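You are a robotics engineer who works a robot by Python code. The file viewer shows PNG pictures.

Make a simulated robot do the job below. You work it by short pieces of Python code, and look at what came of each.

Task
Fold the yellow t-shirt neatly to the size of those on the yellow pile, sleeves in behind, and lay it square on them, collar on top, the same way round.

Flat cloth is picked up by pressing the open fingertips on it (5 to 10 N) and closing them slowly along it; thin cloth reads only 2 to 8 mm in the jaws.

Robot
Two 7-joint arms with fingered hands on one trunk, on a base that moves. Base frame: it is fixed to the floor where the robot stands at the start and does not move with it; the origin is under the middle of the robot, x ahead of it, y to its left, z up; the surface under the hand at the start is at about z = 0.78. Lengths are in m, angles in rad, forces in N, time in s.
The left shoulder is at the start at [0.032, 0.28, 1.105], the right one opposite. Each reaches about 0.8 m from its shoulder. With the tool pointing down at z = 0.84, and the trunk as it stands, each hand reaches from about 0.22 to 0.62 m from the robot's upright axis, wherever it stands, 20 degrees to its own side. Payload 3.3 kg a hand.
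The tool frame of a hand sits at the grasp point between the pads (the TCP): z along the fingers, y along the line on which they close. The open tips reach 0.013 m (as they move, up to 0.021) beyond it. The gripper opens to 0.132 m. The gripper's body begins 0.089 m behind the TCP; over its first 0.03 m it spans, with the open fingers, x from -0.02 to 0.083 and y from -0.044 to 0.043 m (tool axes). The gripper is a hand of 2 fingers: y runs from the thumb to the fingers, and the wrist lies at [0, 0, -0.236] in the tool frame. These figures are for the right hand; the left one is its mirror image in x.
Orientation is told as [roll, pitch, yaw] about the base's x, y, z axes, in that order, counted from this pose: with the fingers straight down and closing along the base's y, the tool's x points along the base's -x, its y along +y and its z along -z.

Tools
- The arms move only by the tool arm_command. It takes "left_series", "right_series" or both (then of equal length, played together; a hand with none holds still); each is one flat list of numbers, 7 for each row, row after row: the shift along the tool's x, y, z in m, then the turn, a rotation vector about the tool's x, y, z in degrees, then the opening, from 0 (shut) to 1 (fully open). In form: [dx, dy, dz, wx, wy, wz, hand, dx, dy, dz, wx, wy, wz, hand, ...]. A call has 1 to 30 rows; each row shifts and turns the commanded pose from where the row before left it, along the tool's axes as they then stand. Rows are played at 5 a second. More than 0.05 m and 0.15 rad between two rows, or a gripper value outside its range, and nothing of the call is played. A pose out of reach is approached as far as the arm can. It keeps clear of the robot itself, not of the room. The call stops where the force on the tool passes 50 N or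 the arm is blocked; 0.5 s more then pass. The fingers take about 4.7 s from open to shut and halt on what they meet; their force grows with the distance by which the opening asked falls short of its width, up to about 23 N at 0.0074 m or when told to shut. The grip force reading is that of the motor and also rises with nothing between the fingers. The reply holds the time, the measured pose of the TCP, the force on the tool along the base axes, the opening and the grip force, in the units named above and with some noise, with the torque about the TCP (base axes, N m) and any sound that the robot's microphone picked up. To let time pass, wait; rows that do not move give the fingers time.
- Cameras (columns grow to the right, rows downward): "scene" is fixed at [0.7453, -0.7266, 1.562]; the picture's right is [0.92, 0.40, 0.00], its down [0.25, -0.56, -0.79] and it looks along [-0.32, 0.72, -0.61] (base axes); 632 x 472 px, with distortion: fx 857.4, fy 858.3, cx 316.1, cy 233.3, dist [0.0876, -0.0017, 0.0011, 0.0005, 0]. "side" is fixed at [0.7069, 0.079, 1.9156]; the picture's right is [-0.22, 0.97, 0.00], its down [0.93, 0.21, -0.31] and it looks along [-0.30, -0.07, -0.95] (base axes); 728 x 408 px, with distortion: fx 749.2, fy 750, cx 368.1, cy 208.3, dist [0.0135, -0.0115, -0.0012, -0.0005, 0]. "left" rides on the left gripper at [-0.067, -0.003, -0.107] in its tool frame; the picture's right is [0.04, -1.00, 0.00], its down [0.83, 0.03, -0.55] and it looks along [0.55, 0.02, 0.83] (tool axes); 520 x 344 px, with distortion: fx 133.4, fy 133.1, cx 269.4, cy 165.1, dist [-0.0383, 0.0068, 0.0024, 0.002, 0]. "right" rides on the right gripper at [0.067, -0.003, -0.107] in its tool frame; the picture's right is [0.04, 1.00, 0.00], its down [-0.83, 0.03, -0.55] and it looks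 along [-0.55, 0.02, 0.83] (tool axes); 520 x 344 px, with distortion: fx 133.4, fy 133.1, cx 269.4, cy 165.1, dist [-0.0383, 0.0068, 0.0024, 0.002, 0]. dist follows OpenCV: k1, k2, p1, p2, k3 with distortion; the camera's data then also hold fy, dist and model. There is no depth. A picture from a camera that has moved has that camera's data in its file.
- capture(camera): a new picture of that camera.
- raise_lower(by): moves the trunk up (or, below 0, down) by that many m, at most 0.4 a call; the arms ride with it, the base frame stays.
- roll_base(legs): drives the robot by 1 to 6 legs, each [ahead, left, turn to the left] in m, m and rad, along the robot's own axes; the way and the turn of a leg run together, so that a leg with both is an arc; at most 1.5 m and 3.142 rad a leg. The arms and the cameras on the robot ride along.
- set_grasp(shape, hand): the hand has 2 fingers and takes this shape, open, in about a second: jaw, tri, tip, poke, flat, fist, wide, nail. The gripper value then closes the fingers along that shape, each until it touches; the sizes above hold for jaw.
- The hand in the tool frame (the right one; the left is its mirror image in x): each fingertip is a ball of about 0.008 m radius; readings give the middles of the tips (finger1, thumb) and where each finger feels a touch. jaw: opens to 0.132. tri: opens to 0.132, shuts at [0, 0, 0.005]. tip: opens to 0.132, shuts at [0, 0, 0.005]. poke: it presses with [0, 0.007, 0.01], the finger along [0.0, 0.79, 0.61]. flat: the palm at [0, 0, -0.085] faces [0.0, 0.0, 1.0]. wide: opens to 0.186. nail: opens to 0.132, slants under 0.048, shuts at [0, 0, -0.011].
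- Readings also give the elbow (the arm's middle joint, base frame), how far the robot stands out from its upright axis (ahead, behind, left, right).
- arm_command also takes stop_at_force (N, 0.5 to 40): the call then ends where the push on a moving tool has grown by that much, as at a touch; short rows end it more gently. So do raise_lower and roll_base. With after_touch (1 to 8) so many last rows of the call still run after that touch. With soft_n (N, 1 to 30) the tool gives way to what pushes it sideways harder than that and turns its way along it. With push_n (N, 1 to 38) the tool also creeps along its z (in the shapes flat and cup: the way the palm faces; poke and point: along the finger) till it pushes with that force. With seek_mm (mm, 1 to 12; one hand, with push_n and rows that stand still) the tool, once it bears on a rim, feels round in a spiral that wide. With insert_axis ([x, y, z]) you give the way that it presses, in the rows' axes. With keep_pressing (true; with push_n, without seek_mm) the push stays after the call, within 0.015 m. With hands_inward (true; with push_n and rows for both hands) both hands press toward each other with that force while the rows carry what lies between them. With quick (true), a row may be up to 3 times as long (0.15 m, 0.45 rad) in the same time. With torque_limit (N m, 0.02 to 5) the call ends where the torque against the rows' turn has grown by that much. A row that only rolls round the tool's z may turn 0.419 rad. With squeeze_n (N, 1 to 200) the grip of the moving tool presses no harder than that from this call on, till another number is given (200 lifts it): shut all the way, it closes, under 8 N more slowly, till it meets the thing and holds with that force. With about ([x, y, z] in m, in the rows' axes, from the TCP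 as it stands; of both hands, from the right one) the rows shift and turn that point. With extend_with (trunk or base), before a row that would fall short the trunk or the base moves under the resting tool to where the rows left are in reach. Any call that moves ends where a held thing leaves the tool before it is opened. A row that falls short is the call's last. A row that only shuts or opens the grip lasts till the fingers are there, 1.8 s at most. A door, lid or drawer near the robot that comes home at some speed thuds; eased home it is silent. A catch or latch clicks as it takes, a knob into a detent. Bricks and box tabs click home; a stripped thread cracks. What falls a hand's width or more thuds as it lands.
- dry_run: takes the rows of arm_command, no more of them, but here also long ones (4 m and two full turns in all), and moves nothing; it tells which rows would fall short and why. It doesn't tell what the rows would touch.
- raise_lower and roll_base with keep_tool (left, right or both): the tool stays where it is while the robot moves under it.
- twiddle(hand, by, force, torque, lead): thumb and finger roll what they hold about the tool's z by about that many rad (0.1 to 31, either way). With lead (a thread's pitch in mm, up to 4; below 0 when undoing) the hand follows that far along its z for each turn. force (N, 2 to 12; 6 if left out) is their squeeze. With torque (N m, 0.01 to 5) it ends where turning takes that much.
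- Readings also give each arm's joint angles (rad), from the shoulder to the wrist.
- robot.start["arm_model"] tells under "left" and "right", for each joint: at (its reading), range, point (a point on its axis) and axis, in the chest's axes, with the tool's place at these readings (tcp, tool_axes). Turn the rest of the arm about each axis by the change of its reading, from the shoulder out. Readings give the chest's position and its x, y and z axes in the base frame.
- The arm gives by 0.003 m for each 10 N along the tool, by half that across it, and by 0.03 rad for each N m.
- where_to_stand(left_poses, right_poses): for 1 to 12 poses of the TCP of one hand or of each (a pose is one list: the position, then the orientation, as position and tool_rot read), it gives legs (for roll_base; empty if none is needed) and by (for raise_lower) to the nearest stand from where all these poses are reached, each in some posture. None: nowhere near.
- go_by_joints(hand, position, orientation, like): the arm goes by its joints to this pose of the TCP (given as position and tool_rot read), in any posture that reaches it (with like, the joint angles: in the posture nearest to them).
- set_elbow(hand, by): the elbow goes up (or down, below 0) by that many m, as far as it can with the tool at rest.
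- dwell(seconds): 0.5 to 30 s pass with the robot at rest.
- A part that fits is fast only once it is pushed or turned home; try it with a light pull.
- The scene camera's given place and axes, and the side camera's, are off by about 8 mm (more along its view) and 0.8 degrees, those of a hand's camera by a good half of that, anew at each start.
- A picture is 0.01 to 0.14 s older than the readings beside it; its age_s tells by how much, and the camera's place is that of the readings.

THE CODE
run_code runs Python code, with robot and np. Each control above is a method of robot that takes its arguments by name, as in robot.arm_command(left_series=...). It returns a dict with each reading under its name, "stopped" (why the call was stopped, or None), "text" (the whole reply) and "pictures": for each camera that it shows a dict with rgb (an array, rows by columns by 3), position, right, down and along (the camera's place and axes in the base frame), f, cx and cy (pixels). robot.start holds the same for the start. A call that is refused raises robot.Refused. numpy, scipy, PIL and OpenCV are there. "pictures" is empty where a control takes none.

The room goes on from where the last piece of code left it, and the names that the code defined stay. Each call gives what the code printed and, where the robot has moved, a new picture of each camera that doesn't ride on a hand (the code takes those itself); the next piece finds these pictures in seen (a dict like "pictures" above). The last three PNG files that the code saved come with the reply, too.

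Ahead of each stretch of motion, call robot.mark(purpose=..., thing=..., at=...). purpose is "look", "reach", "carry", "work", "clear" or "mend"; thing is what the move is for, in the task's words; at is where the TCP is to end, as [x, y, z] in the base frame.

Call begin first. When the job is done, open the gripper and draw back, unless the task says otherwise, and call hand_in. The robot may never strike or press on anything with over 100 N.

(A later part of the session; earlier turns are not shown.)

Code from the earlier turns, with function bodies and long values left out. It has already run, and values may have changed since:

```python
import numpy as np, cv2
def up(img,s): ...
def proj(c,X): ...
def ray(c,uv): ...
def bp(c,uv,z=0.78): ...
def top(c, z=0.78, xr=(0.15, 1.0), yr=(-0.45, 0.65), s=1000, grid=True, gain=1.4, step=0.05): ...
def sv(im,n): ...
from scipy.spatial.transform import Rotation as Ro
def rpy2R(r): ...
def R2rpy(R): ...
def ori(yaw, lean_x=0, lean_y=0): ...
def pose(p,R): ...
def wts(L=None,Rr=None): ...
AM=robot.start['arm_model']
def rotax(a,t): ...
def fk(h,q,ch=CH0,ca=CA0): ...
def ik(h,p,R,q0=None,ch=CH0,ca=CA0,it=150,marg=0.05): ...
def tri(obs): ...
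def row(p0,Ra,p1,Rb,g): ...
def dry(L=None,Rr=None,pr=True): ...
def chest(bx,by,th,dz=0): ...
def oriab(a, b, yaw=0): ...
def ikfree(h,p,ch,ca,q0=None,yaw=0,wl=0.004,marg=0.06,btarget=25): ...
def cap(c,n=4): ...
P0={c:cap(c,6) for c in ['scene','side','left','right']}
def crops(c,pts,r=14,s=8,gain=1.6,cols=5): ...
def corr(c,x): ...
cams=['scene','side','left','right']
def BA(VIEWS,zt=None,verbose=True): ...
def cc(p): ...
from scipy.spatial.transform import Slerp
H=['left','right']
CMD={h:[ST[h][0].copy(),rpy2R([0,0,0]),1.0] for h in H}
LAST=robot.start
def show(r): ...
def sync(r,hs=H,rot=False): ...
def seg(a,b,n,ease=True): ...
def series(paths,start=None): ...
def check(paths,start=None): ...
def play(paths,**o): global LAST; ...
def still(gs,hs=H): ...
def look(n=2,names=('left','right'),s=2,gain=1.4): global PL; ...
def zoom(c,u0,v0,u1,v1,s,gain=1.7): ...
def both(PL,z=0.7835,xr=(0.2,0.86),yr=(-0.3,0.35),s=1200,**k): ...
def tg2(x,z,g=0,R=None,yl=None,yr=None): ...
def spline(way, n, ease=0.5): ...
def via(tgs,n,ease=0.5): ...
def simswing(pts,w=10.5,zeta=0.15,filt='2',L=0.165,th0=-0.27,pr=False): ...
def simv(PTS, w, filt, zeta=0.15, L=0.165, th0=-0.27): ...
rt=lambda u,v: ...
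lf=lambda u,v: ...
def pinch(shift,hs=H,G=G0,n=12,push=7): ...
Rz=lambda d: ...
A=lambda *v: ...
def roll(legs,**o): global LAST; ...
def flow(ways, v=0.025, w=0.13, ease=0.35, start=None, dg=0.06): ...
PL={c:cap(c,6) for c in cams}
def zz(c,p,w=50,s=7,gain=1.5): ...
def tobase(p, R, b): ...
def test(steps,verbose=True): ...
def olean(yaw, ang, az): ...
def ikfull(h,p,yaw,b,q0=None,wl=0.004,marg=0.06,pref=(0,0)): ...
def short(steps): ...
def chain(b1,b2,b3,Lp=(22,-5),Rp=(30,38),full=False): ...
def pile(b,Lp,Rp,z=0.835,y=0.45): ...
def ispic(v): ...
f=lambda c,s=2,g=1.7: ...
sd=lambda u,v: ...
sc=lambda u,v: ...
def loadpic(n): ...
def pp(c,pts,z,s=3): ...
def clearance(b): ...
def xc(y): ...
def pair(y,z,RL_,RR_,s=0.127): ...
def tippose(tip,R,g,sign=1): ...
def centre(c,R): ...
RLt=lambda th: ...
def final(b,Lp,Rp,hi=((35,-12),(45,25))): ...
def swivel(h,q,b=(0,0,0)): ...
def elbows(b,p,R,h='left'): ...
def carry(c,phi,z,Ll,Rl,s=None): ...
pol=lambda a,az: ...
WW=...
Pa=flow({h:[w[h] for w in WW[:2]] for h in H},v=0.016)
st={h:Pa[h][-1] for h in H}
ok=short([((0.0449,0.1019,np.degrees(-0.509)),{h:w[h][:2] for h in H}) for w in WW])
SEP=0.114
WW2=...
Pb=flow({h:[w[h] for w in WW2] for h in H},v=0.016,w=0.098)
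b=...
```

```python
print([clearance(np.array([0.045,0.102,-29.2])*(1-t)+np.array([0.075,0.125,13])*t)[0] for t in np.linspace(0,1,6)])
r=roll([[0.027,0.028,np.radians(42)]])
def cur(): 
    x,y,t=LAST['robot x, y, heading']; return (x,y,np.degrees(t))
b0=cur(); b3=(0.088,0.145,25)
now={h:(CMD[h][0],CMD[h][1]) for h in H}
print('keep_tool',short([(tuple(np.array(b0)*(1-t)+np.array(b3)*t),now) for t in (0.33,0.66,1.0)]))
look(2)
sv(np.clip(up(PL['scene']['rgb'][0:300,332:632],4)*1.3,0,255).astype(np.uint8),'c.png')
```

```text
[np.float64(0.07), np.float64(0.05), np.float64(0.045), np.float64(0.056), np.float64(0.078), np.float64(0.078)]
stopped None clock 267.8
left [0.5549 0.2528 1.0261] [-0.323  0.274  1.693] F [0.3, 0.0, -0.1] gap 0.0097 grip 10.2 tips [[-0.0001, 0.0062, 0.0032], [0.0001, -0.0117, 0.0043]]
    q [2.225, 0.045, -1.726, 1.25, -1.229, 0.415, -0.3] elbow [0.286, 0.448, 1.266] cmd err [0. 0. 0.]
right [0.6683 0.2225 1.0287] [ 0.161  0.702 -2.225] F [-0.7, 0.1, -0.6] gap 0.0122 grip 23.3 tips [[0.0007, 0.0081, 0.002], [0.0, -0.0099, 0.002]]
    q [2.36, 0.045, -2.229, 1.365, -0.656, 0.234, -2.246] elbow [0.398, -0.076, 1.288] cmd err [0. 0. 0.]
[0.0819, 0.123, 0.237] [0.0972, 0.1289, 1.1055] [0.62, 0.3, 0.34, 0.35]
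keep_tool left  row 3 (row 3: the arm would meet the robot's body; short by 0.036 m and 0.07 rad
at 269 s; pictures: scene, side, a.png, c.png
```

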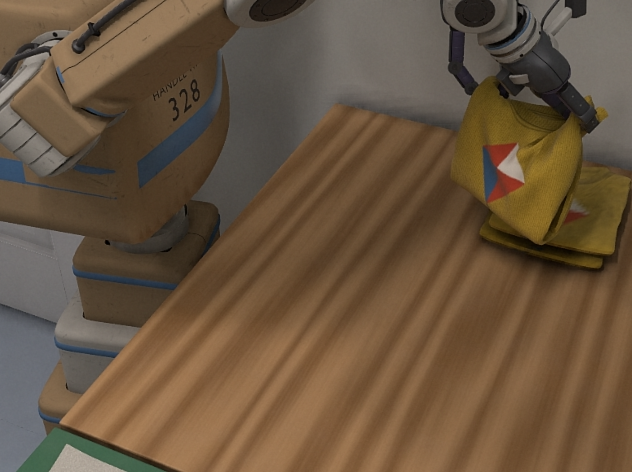

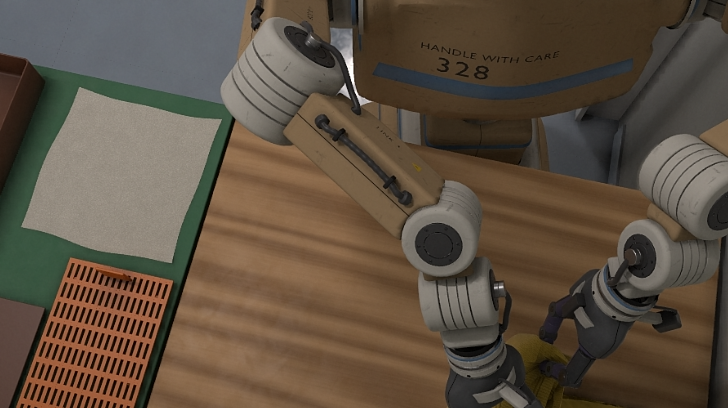

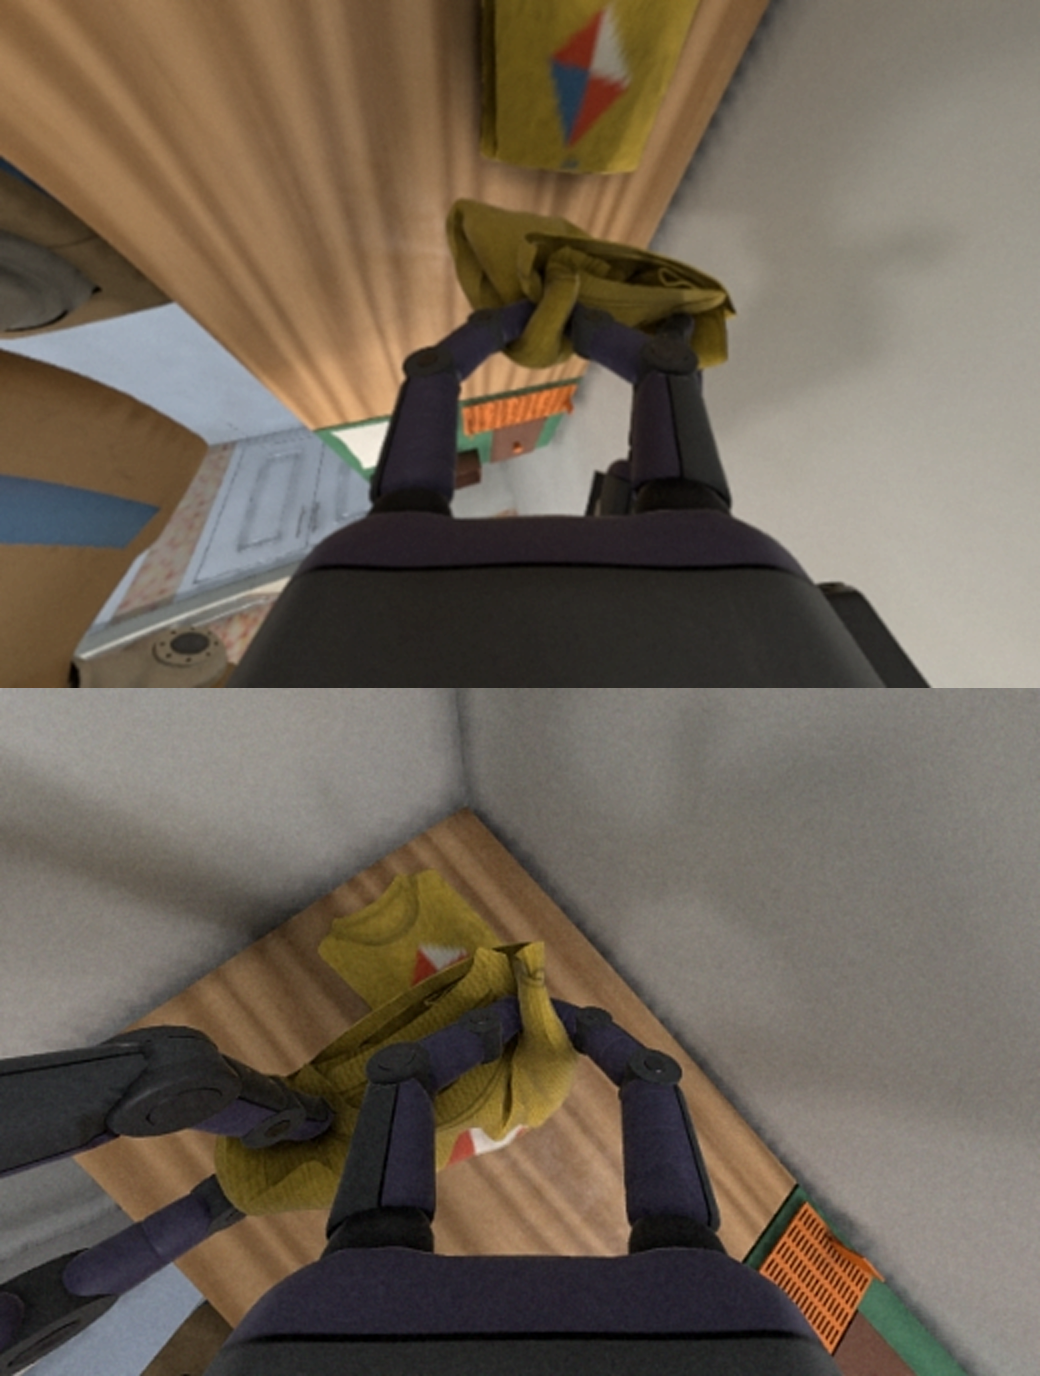

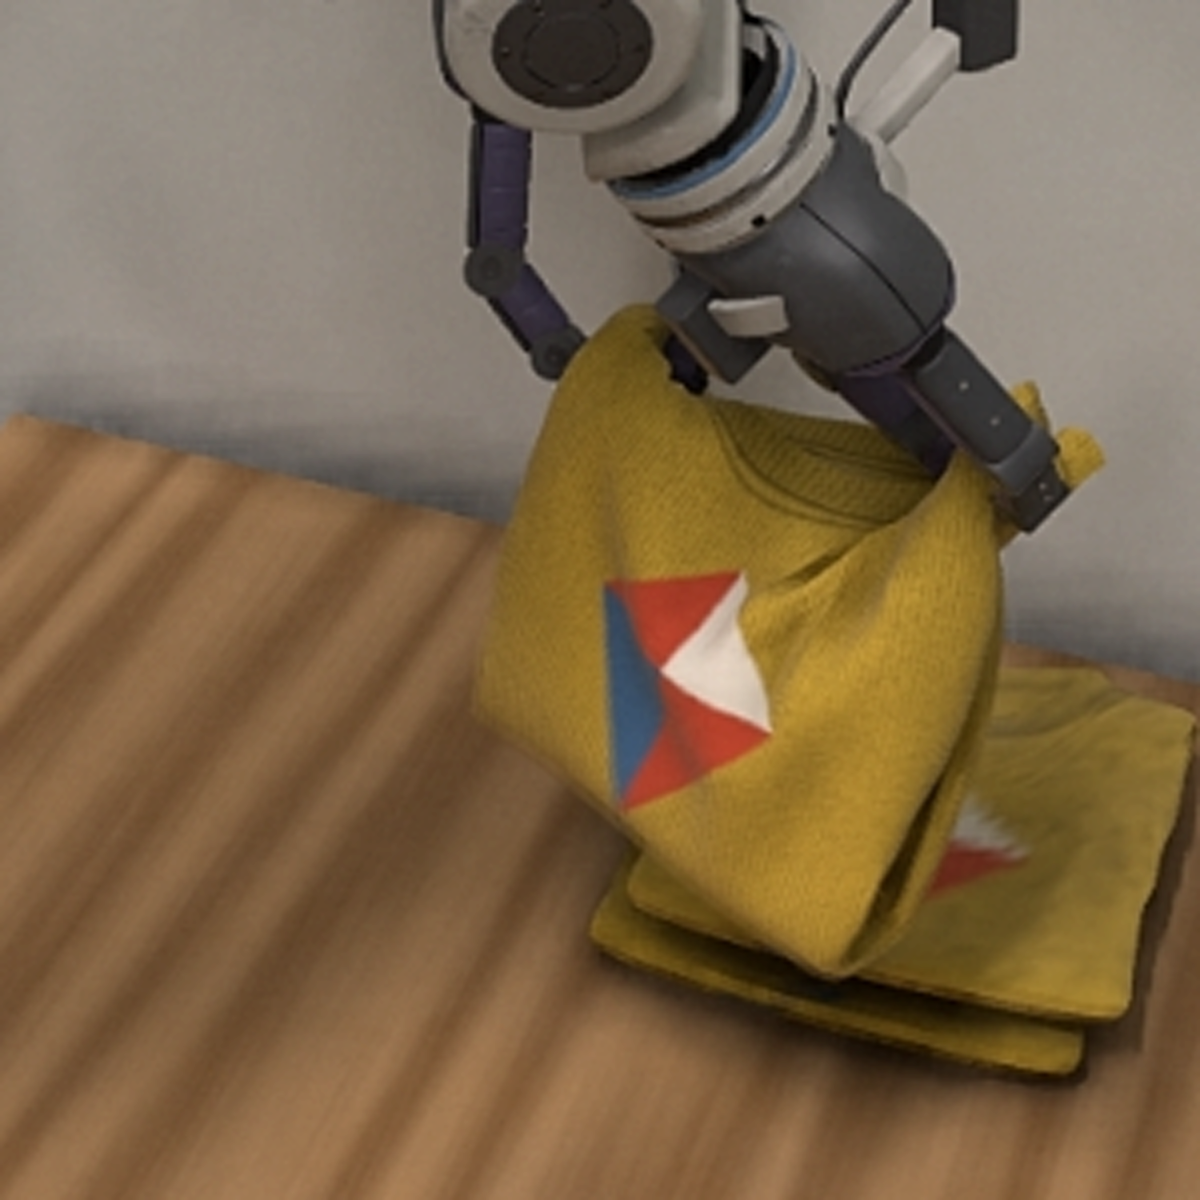

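```python
PL3={c:cap(c,4) for c in cams}
S=cc(PL3['scene']); Lc=cc(PL3['left']); Rc=cc(PL3['right']); D=cc(PL3['side'])
X,e=tri([(S,(332+478/4-0.4,712/4-0.4)),(Lc,(456/2-0.25,205/2-0.25))]); print('near lower corner',np.round(X,3),e)
for z in (0.85,0.86,0.87,0.88): 
    Y=bp(S,[(332+838/4,975/4)],z)[0]; print(z,np.round(Y,3),'dist',np.round(np.linalg.norm(Y-X),3),'to R',np.round(np.linalg.norm(Y-LAST['right_position']),3))
print('near to L',np.linalg.norm(X-LAST['left_position']))
sv(np.hstack([top(c,0.812,xr=(0.52,0.80),yr=(0.22,0.52),s=1800,step=0.02) for c in (cc(P0['scene']),Lc,Rc)]),'b.png')
```

```text
near lower corner [0.525 0.249 0.886] [array([4.5, 0.5]), array([-3.8,  0.8])]
0.85 [0.659 0.201 0.85 ] dist 0.147 to R 0.18
0.86 [0.66  0.189 0.86 ] dist 0.151 to R 0.172
0.87 [0.662 0.176 0.87 ] dist 0.156 to R 0.166
0.88 [0.663 0.163 0.88 ] dist 0.163 to R 0.16
near to L 0.14342736556285987
at 270 s; pictures: b.png
```

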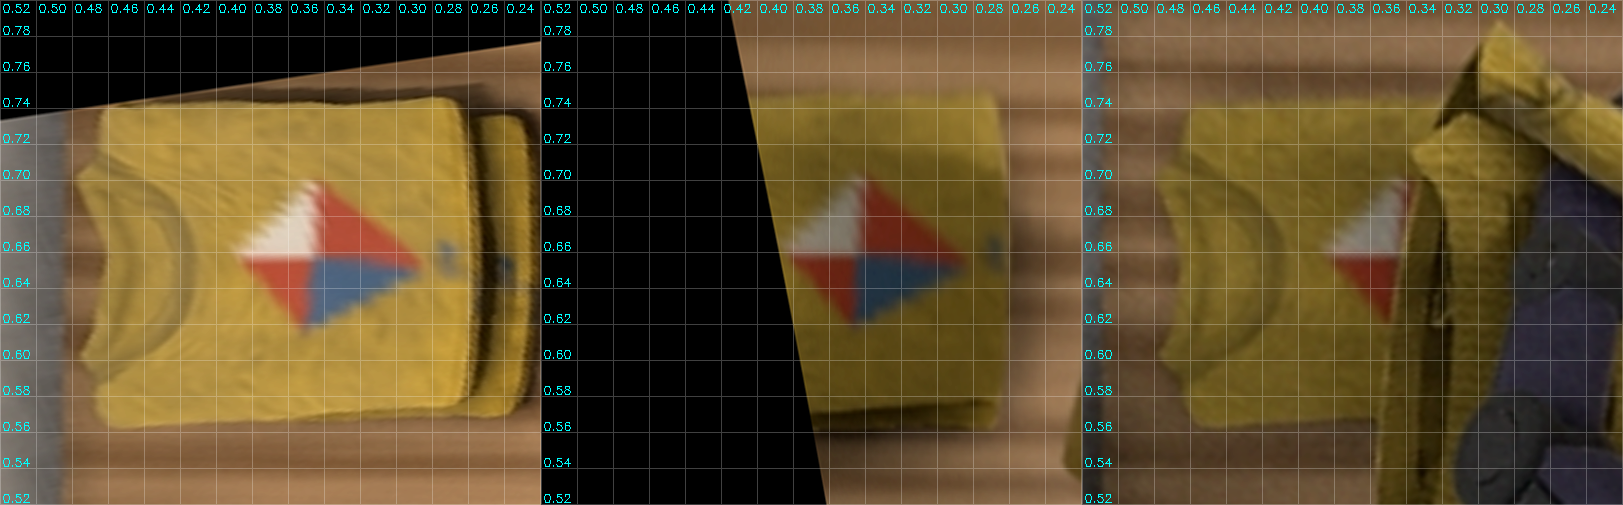

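```python
b0=cur(); b3=(0.088,0.143,25)
def st_(b,w): return (b,{h:w[h][:2] for h in H})
for Lh,Rh in [((24,-18),(40,28)),((26,-22),(38,30)),((28,-20),(40,26))]:
  for Le,Re in [((15,-1),(30,37)),((16,-3),(28,36))]:
    Hh=carry((0.662,0.280),184,1.0,Lh,Rh)
    Mm=carry((0.657,0.36),183,0.925,((Lh[0]+Le[0])/2-1,(Lh[1]+Le[1])/2),((Rh[0]+Re[0])/2,(Rh[1]+Re[1])/2))
    Ee=carry((0.653,0.434),182,0.835,Le,Re)
    S=[st_(b0,Hh)]+[st_(tuple(np.array(b0)*(1-t)+np.array(b3)*t),Hh) for t in (0.5,1.0)]+[st_(b3,Mm),st_(b3,Ee)]
    print(Lh,Rh,Le,Re,short(S))
```

```text
(24, -18) (40, 28) (15, -1) (30, 37) left  row 3, 4, 5 (row 3: the arm would meet the robot's body; short by 0.026 m and 0.035 rad
(24, -18) (40, 28) (16, -3) (28, 36) left  row 3, 4 (row 3: the arm would meet the robot's body; short by 0.026 m and 0.035 rad
(26, -22) (38, 30) (15, -1) (30, 37) left  row 5 (row 5: the arm would meet the robot's body; short by 0.029 m and 0.052 rad
(26, -22) (38, 30) (16, -3) (28, 36) OK
(28, -20) (40, 26) (15, -1) (30, 37) left  row 5 (row 5: the arm would meet the robot's body; short by 0.028 m and 0.052 rad
(28, -20) (40, 26) (16, -3) (28, 36) OK
at 270 s; pictures: scene, side
```

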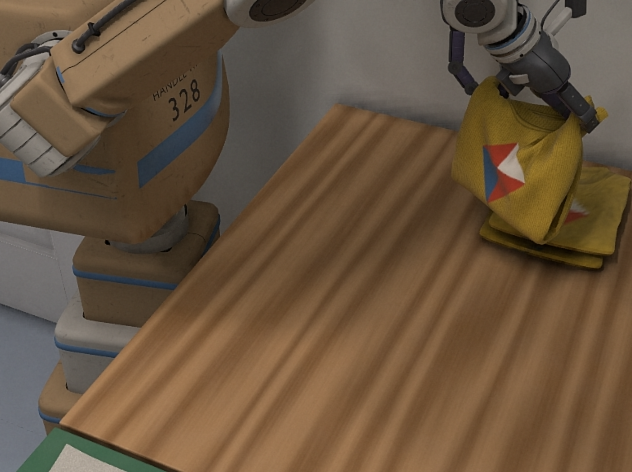

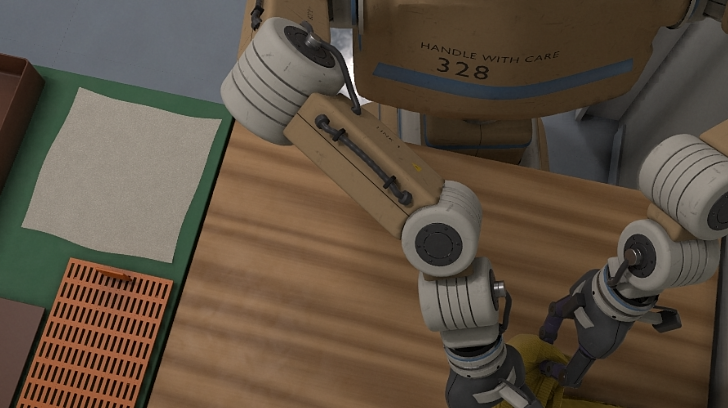

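```python
def predict(steps,h='left',q=None,n=6):
    q=np.array(LAST[h+'_joint angles']) if q is None else q; prev=(cur(),CMD[h][0],CMD[h][1]); out=[]
    for b,w in steps:
        sl=Slerp([0,1],Ro.from_matrix([prev[2],w[h][1]]))
        for t in np.linspace(0,1,n+1)[1:]:
            bb=np.array(prev[0])*(1-t)+np.array(b)*t; ch,ca=chest(*bb)
            q,e,pts=ik(h,prev[1]*(1-t)+np.array(w[h][0])*t,sl(t).as_matrix(),q,ch,ca)
        out.append((round(float(pts[3][1]),3),round(float(q[1]),2),round(float(q[3]),2),float(swivel(h,q)[2].round()),round(e,4))); prev=(b,np.array(w[h][0]),w[h][1])
    return out
b3=(0.088,0.143,23.5)
for Lh in [(26,-22),(25,-19),(23,-18),(22,-20)]:
  for Le in [(16,-3),(15,-1)]:
    Rh=(39,29); Re=(30,38)
    Hh=carry((0.662,0.280),184,1.0,Lh,Rh)
    Mm=carry((0.657,0.36),183,0.925,(18,-10),(34,34))
    Ee=carry((0.653,0.434),182,0.835,Le,Re)
    S=[st_(b0,Hh),st_(b3,Hh),st_(b3,Mm),st_(b3,Ee)]
    print(Lh,Le,predict(S),short(S))
```

```text
(26, -22) (16, -3) [(0.493, 0.19, 1.21, 62.0, np.float64(0.0001)), (0.447, -0.17, 0.83, 46.0, np.float64(0.0001)), (0.42, -0.29, 0.59, 15.0, np.float64(0.0002)), (0.443, -0.23, 0.58, 14.0, np.float64(0.0002))] OK
(26, -22) (15, -1) [(0.493, 0.19, 1.21, 62.0, np.float64(0.0001)), (0.447, -0.17, 0.83, 46.0, np.float64(0.0001)), (0.42, -0.29, 0.59, 15.0, np.float64(0.0002)), (0.428, -0.29, 0.51, 2.0, np.float64(0.0002))] OK
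(25, -19) (16, -3) [(0.477, 0.13, 1.15, 58.0, np.float64(0.0001)), (0.425, -0.24, 0.73, 37.0, np.float64(0.0001)), (0.419, -0.29, 0.59, 15.0, np.float64(0.0001)), (0.443, -0.23, 0.58, 14.0, np.float64(0.0002))] OK
(25, -19) (15, -1) [(0.477, 0.13, 1.15, 58.0, np.float64(0.0001)), (0.425, -0.24, 0.73, 37.0, np.float64(0.0001)), (0.419, -0.29, 0.59, 15.0, np.float64(0.0001)), (0.428, -0.29, 0.51, 2.0, np.float64(0.0002))] OK
(23, -18) (16, -3) [(0.462, 0.08, 1.06, 54.0, np.float64(0.0)), (0.4, -0.33, 0.59, 22.0, np.float64(0.0001)), (0.42, -0.29, 0.59, 15.0, np.float64(0.0002)), (0.444, -0.23, 0.58, 14.0, np.float64(0.0001))] left  row 2, 3 (row 2: the arm would meet the robot's body; short by 0.017 m and 0.017 rad
(23, -18) (15, -1) [(0.462, 0.08, 1.06, 54.0, np.float64(0.0)), (0.4, -0.33, 0.59, 22.0, np.float64(0.0001)), (0.42, -0.29, 0.59, 15.0, np.float64(0.0002)), (0.428, -0.29, 0.52, 3.0, np.float64(0.0001))] left  row 2, 3 (row 2: the arm would meet the robot's body; short by 0.017 m and 0.017 rad
(22, -20) (16, -3) [(0.465, 0.09, 1.04, 54.0, np.float64(0.0001)), (0.4, -0.33, 0.56, 19.0, np.float64(0.0002)), (0.421, -0.29, 0.6, 16.0, np.float64(0.0002)), (0.444, -0.23, 0.59, 14.0, np.float64(0.0001))] left  row 2 (row 2: the arm would meet the robot's body; short by 0.019 m and 0.035 rad
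(22, -20) (15, -1) [(0.465, 0.09, 1.04, 54.0, np.float64(0.0001)), (0.4, -0.33, 0.56, 19.0, np.float64(0.0002)), (0.421, -0.29, 0.6, 16.0, np.float64(0.0002)), (0.429, -0.29, 0.52, 3.0, np.float64(0.0001))] left  row 2 (row 2: the arm would meet the robot's body; short by 0.019 m and 0.035 rad
at 270 s; pictures: scene, side
```

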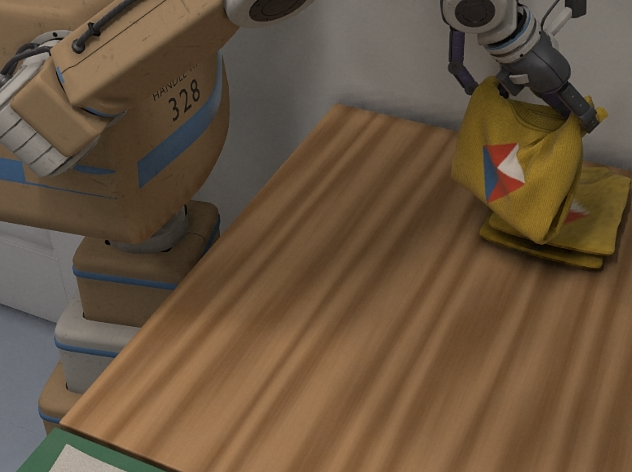

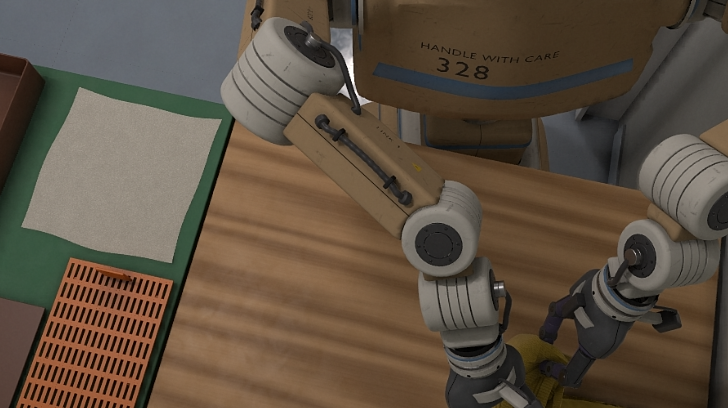

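```python
now={h:[CMD[h][0],CMD[h][1],0] for h in H}
for b3 in [(0.088,0.14,21),(0.088,0.15,20.5),(0.088,0.16,19.5),(0.088,0.135,22),(0.088,0.17,18.5)]:
  for Le,Re in [((16,-2),(32,41)),((17,-4),(34,44))]:
    Hh=carry((0.662,0.280),184,1.0,(23,-17),(39,29))
    Mm=carry((0.657,0.36),183,0.925,(18,-9),(35,36))
    Ee=carry((0.653,0.434),182,0.835,Le,Re)
    S=[st_(b3,now),st_(b3,Hh),st_(b3,Mm),st_(b3,Ee)]
    print(b3,Le,Re,[p[:2] for p in predict(S)],short(S))
```

```text
(0.088, 0.14, 21) (16, -2) (32, 41) [(0.418, -0.2), (0.417, -0.23), (0.437, -0.18), (0.462, -0.11)] right row 4 (row 4: the arm would meet the robot's body; short by 0.008 m and 0.0 rad
(0.088, 0.14, 21) (17, -4) (34, 44) [(0.418, -0.2), (0.417, -0.23), (0.437, -0.18), (0.478, -0.06)] OK
(0.088, 0.15, 20.5) (16, -2) (32, 41) [(0.422, -0.21), (0.423, -0.24), (0.445, -0.18), (0.472, -0.1)] OK
(0.088, 0.15, 20.5) (17, -4) (34, 44) [(0.422, -0.21), (0.423, -0.24), (0.445, -0.18), (0.487, -0.05)] OK
(0.088, 0.16, 19.5) (16, -2) (32, 41) [(0.428, -0.22), (0.432, -0.22), (0.457, -0.16), (0.485, -0.08)] OK
(0.088, 0.16, 19.5) (17, -4) (34, 44) [(0.428, -0.22), (0.432, -0.22), (0.457, -0.16), (0.5, -0.03)] OK
(0.088, 0.135, 22) (16, -2) (32, 41) [(0.411, -0.22), (0.406, -0.26), (0.426, -0.22), (0.45, -0.15)] right row 4 (row 4: the arm would meet the robot's body; short by 0.006 m and 0.0 rad
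(0.088, 0.135, 22) (17, -4) (34, 44) [(0.411, -0.22), (0.406, -0.26), (0.426, -0.22), (0.466, -0.1)] OK
(0.088, 0.17, 18.5) (16, -2) (32, 41) [(0.434, -0.22), (0.442, -0.21), (0.468, -0.14), (0.497, -0.06)] OK
(0.088, 0.17, 18.5) (17, -4) (34, 44) [(0.434, -0.22), (0.442, -0.21), (0.468, -0.14), (0.511, -0.01)] OK
at 270 s; pictures: scene, side
```

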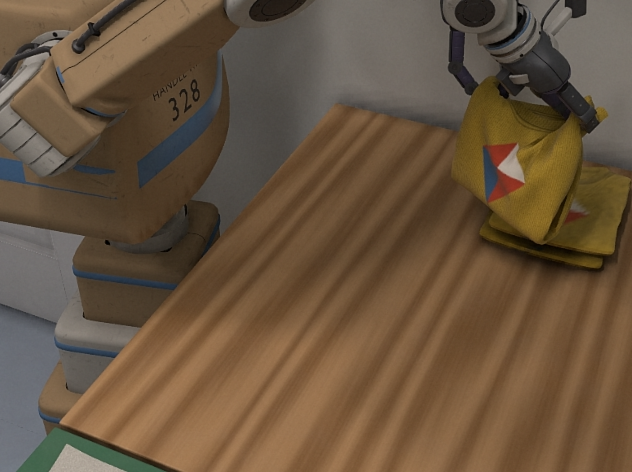

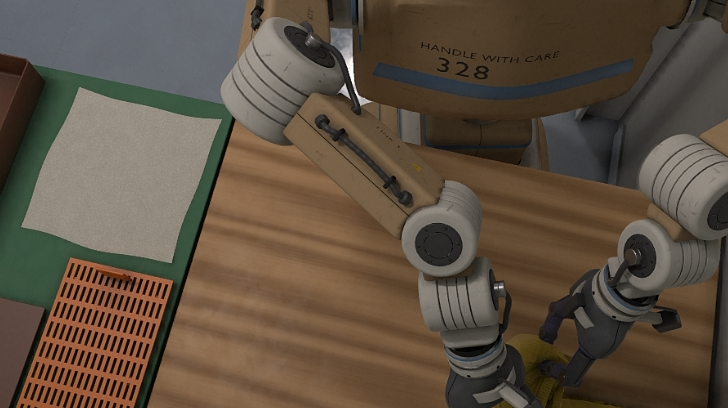

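```python
b3=(0.088,0.145,22)
Hh=carry((0.662,0.280),184,1.0,(24,-18),(39,29))
Mm=carry((0.657,0.36),183,0.925,(17,-8),(35,35))
Ee=carry((0.653,0.434),182,0.835,(15,-1),(31,41))
S=[st_(b3,now),st_(b3,Hh),st_(b3,Mm),st_(b3,Ee)]
res=short(S); print([p[:2] for p in predict(S)],res)
if res=='OK':
    r=roll([[0.0115,0.019,np.radians(8.4)]],keep_tool='both')
    if not r['stopped']:
        P=flow({h:[Hh[h]] for h in H},v=0.009,w=0.05,ease=0.7)
        if check(P): play(P)
    look(3)
    sv(np.clip(up(PL['scene']['rgb'][0:300,332:632],4)*1.3,0,255).astype(np.uint8),'c.png')
```

```text
[(0.412, -0.25), (0.423, -0.24), (0.415, -0.29), (0.442, -0.22)] OK
stopped None clock 271.7
left [0.5555 0.2522 1.026 ] [-0.321  0.274  1.695] F [0.3, 0.2, -0.1] gap 0.0097 grip 10.7 tips [[-0.0001, 0.0062, 0.0032], [0.0001, -0.0117, 0.0043]]
    q [2.236, -0.194, -1.772, 0.991, -1.183, 0.529, -0.393] elbow [0.265, 0.42, 1.261] cmd err [0. 0. 0.]
right [0.6687 0.2215 1.0286] [ 0.159  0.703 -2.224] F [-0.8, 0.1, -0.5] gap 0.0126 grip 22.6 tips [[0.0007, 0.0081, 0.002], [0.0, -0.0099, 0.002]]
    q [2.449, 0.267, -2.255, 1.637, -0.712, 0.12, -2.194] elbow [0.428, -0.087, 1.303] cmd err [0. 0. 0.]
[0.0835, 0.1413, 0.36] [0.1012, 0.1474, 1.1055] [0.6, 0.29, 0.34, 0.41]
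left_series 13 max step 0.0063 0.039
right_series 13 max step 0.0088 0.041
every row is in reach
stopped None clock 274.9
left [0.6053 0.2768 0.9997] [-0.225  0.475  2.04 ] F [0.7, 0.1, -0.1] gap 0.0097 grip 10.3 tips [[-0.0001, 0.0062, 0.0032], [0.0001, -0.0117, 0.0043]]
    q [2.075, -0.164, -1.749, 0.827, -1.117, 0.454, -0.216] elbow [0.284, 0.436, 1.222] cmd err [ 0.2  0.8 -0.3]
right [0.7195 0.2847 1.0002] [ 0.557  0.679 -1.721] F [-1.0, 0.0, -0.5] gap 0.0126 grip 23.2 tips [[0.0007, 0.0081, 0.002], [0.0, -0.0099, 0.002]]
    q [2.269, 0.086, -2.323, 1.377, -0.579, -0.009, -2.574] elbow [0.445, -0.027, 1.264] cmd err [0.6 0.7 0.2]
[0.0835, 0.1413, 0.36] [0.1016, 0.1482, 1.1049] [0.67, 0.29, 0.34, 0.36]
at 276 s; pictures: scene, side, a.png, c.png
```

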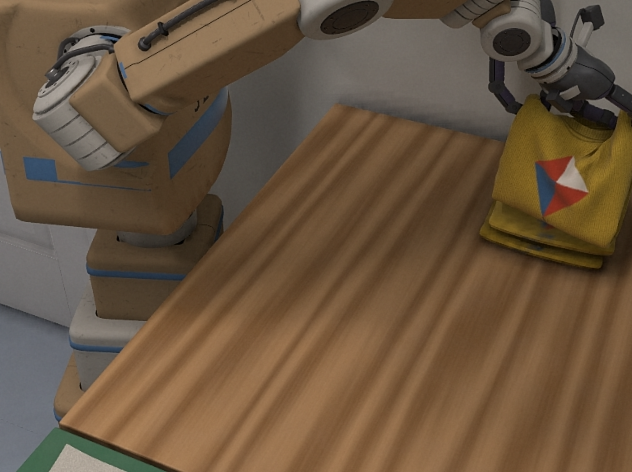

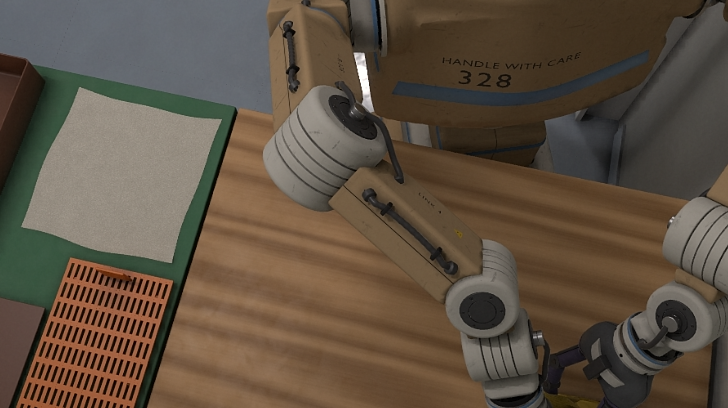

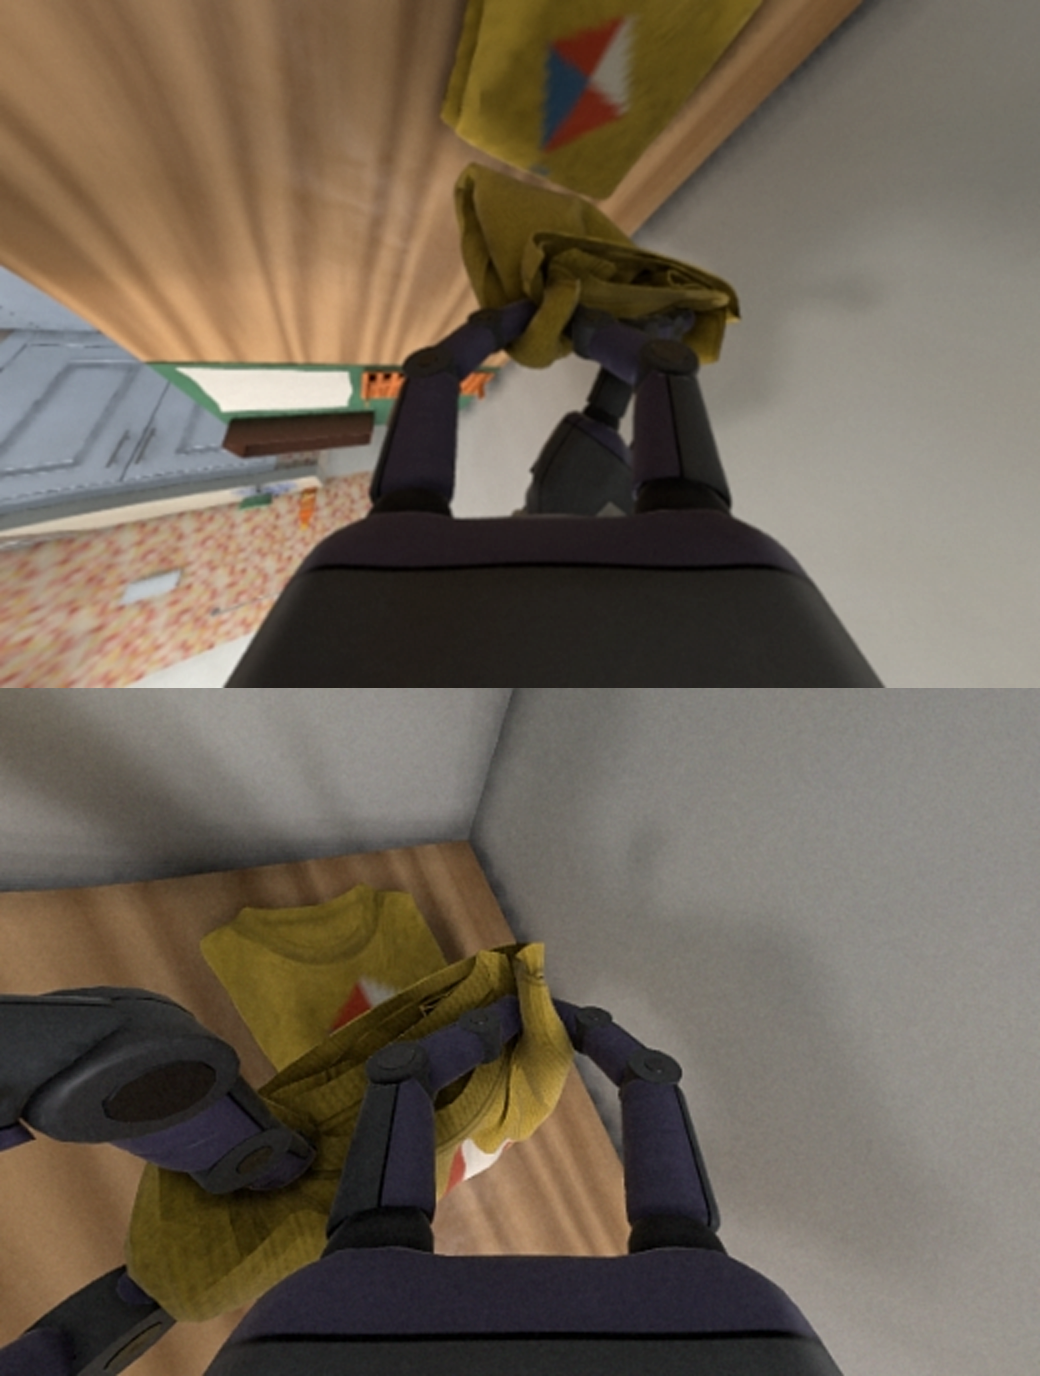

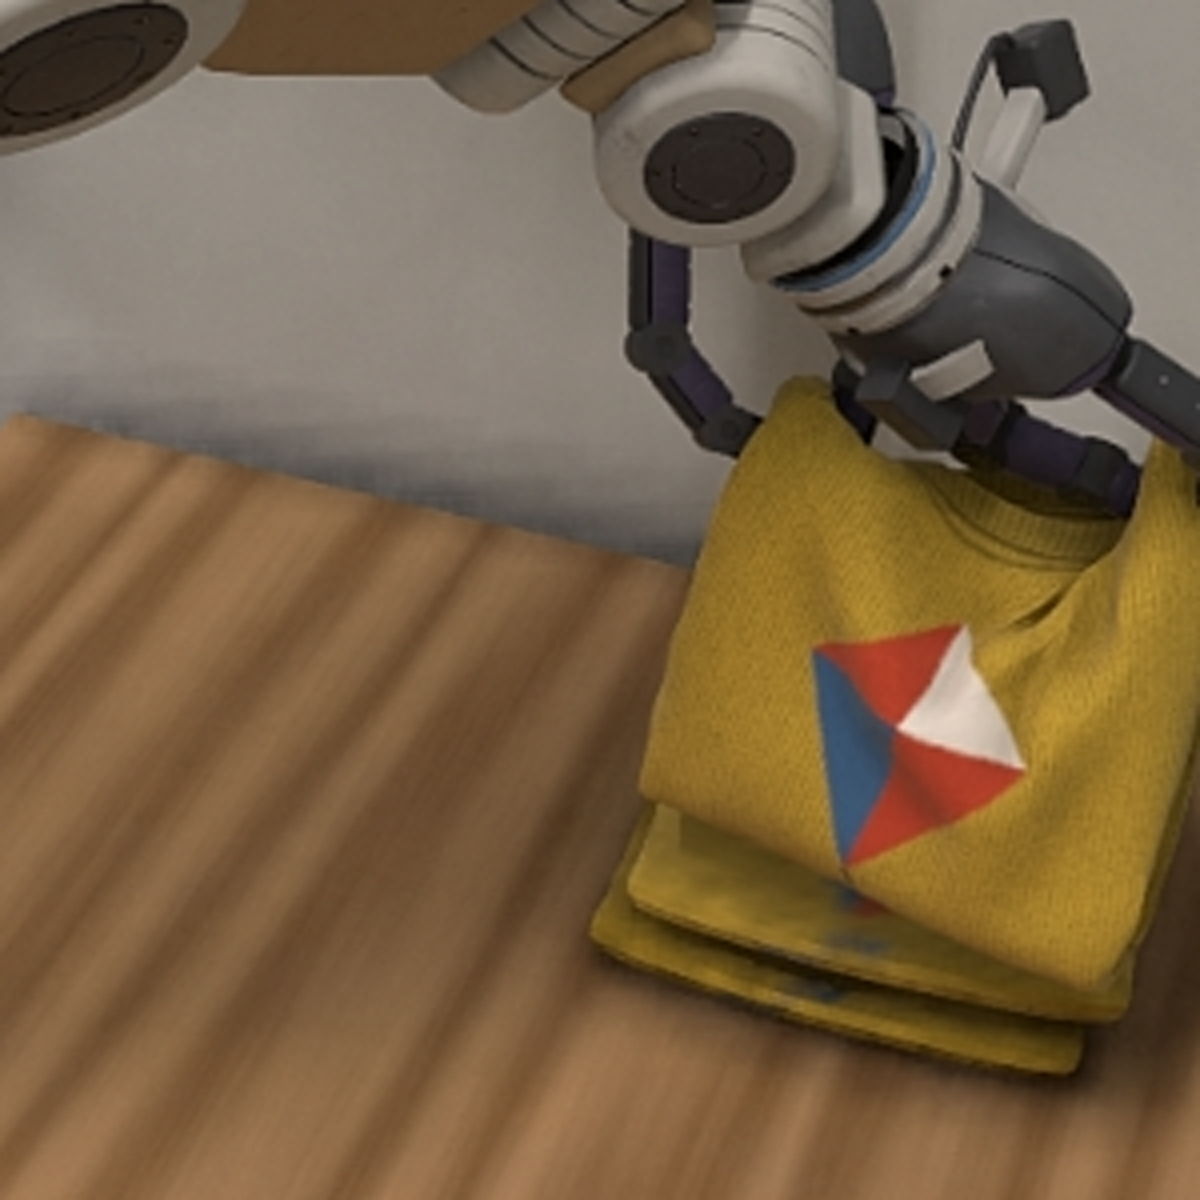

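```python
PL3={c:cap(c,5) for c in ('scene','left','right')}
S=cc(PL3['scene']); Lc=cc(PL3['left']); Rc=cc(PL3['right'])
za=np.clip(cv2.resize(PL3['left']['rgb'][50:150,200:340].astype(np.float32),None,fx=8,fy=8,interpolation=cv2.INTER_CUBIC)*2.4,0,255).astype(np.uint8)
sv(za,'a.png')
zb=np.clip(cv2.resize(PL3['scene']['rgb'][170:280,472:632].astype(np.float32),None,fx=8,fy=8,interpolation=cv2.INTER_CUBIC)*1.6,0,255).astype(np.uint8)
sv(zb,'b.png')
X,e=tri([(S,(332+645/4-0.4,792/4-0.4)),(Lc,(470/2-0.25,167/2-0.25))]); print('near lower corner',np.round(X,3),e)
for z in (0.835,0.845,0.855,0.865):
    Y=bp(S,[(332+645/4,792/4),(332+1100/4,988/4)],z); print(z,np.round(Y,3).tolist(),np.round(np.linalg.norm(Y[0]-Y[1]),3), np.round(bp(Lc,[(470/2,167/2),(585/2,200/2)],z),3).tolist())
```

```text
near lower corner [0.581 0.265 0.859] [array([3.6, 0. ]), array([-3.4, -0.7])]
0.835 [[0.572, 0.295, 0.835], [0.737, 0.25, 0.835]] 0.171 [[0.592, 0.254, 0.835], [0.708, 0.269, 0.835]]
0.845 [[0.574, 0.282, 0.845], [0.737, 0.236, 0.845]] 0.169 [[0.59, 0.259, 0.845], [0.701, 0.273, 0.845]]
0.855 [[0.577, 0.268, 0.855], [0.737, 0.223, 0.855]] 0.167 [[0.588, 0.264, 0.855], [0.693, 0.277, 0.855]]
0.865 [[0.579, 0.254, 0.865], [0.737, 0.21, 0.865]] 0.164 [[0.585, 0.269, 0.865], [0.686, 0.281, 0.865]]
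at 276 s; pictures: a.png, b.png
```

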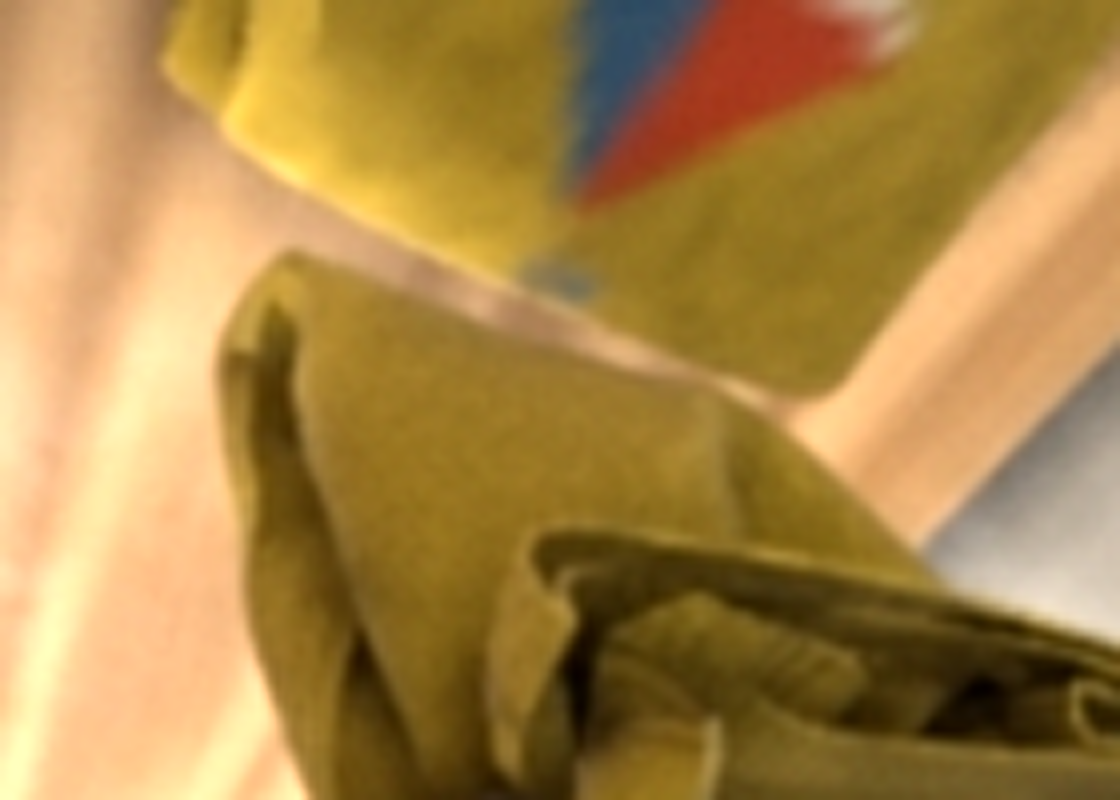

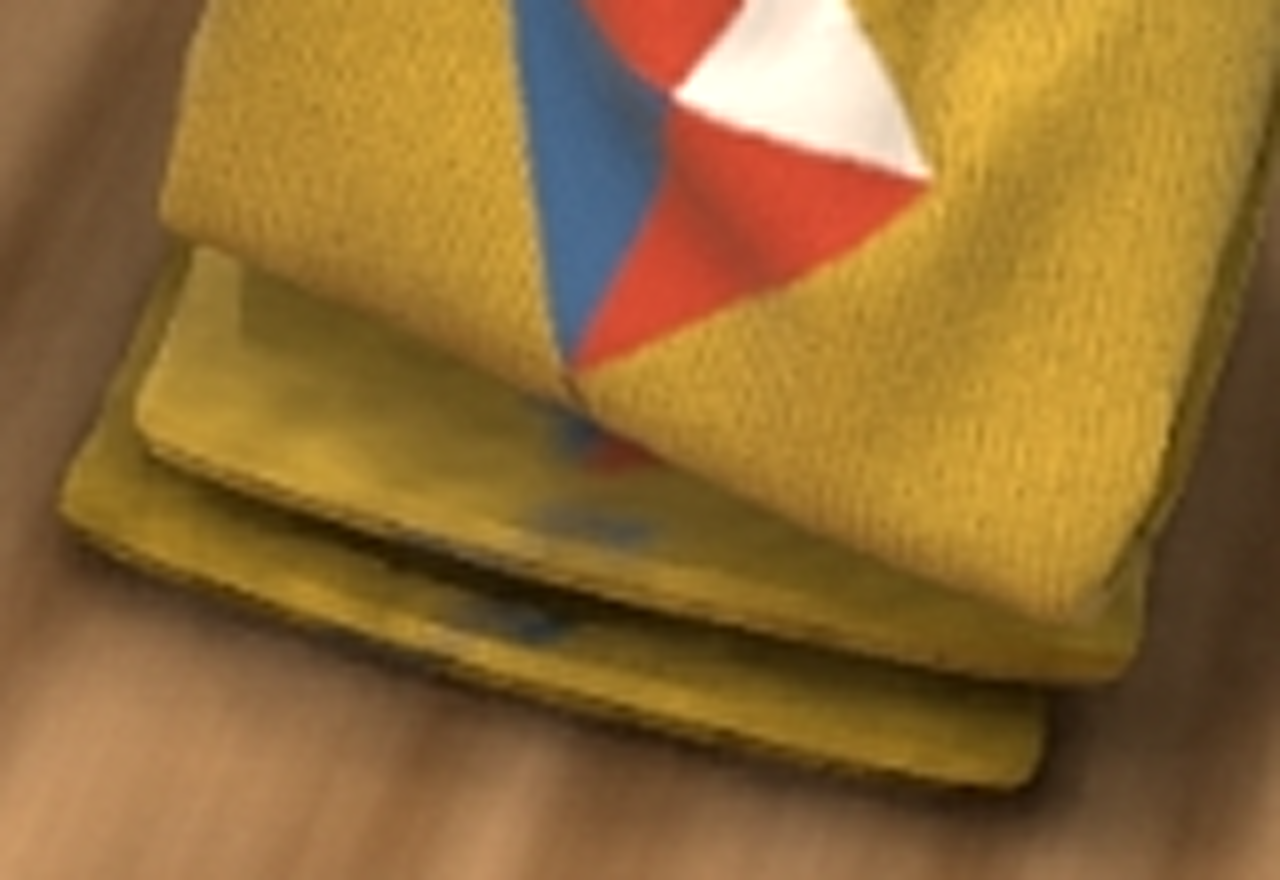

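```python
b3=cur(); print(b3)
for Le,Re,Rb in [((15,-1),(32,43),(42,44)),((15,-1),(34,45),(44,46)),((14,0),(35,46),(46,48))]:
    W1=carry((0.661,0.300),183,0.955,(21,-14),(38,32))
    W2=carry((0.658,0.345),183,0.92,(18,-9),(36,37))
    W3=carry((0.655,0.392),182.5,0.88,(16,-4),(Re[0]+1,Re[1]-2))
    W4=carry((0.654,0.420),182,0.85,Le,Re)
    Ee=carry((0.653,0.434),182,0.829,Le,Re)
    Br={'left':[A(0.553,0.425,0.833),ori(118,5,0),0],'right':[A(0.757,0.437,0.84),ori(248,*Rb),0]}
    S=[st_(b3,w) for w in (W1,W2,W3,W4,Ee,Br)]
    print(Le,Re,[p[0] for p in predict(S)],short(S))
print(np.round(Ee['right'][1][:,1],2),np.round(Ee['left'][1][:,1],2))
```

```text
(0.0835, 0.1413, np.float64(20.626480624709636))
(15, -1) (32, 43) [0.42, 0.422, 0.431, 0.434, 0.444, 0.423] right row 5, 6 (row 5: the arm would meet the robot's body; short by 0.011 m and 0.0 rad
(15, -1) (34, 45) [0.42, 0.422, 0.431, 0.434, 0.444, 0.423] right row 6 (row 6: the arm would meet the robot's body; short by 0.048 m and 0.175 rad
(14, 0) (35, 46) [0.42, 0.422, 0.431, 0.42, 0.43, 0.423] right row 6 (row 6: the arm would meet the robot's body; short by 0.044 m and 0.157 rad
[ 0.85 -0.47  0.22] [-0.86 -0.47 -0.21]
at 276 s; pictures: scene, side
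```

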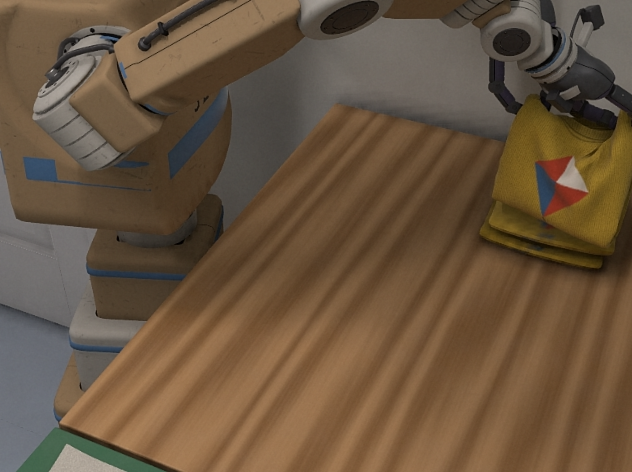

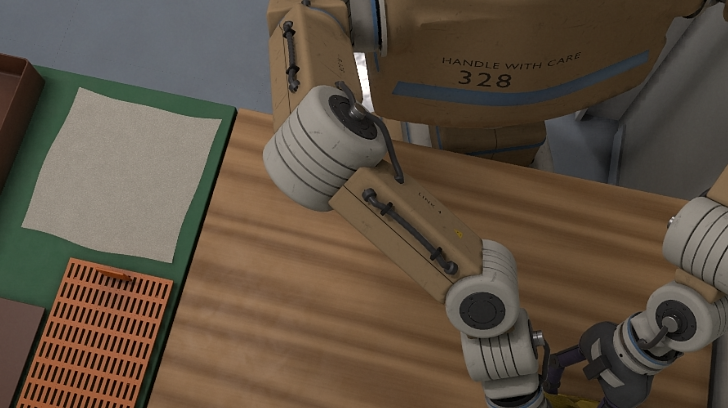

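```python
W1=carry((0.661,0.300),183,0.955,(22,-15),(37,31))
W2=carry((0.658,0.345),183,0.92,(19,-10),(34,34))
W3=carry((0.655,0.394),182.5,0.875,(17,-6),(31,38))
b4=(0.087,0.147,24.5)
Ee=carry((0.653,0.434),182,0.829,(16,-3),(27,36))
Br={'left':[A(0.553,0.425,0.833),ori(118,5,-3),0],'right':[A(0.757,0.437,0.84),ori(248,38,38),0]}
S=[st_(b3,w) for w in (W1,W2,W3)]+[st_(b4,w) for w in (W3,Ee,Br)]
res=short(S); print([p[0] for p in predict(S)],res)
if res=='OK':
    P=flow({h:[w[h] for w in (W1,W2,W3)] for h in H},v=0.011)
    if check(P):
        r=play(P)
        if r['left_elbow'][1]<0.47: r=roll([[0.006,0.005,np.radians(4.8)]],keep_tool='both')
        look(3)
        sv(np.clip(up(PL['scene']['rgb'][40:300,372:632],5)*1.4,0,255).astype(np.uint8),'c.png')
        sv(np.hstack([top(c,0.816,xr=(0.52,0.80),yr=(0.22,0.52),s=2200,step=0.02) for c in (cc(P0['scene']),cc(PL['scene']))]),'b.png')
```

```text
[0.434, 0.436, 0.451, 0.42, 0.431, 0.421] right row 6 (row 6: the arm would meet the robot's body; short by 0.039 m and 0.157 rad
at 276 s; pictures: scene, side
```

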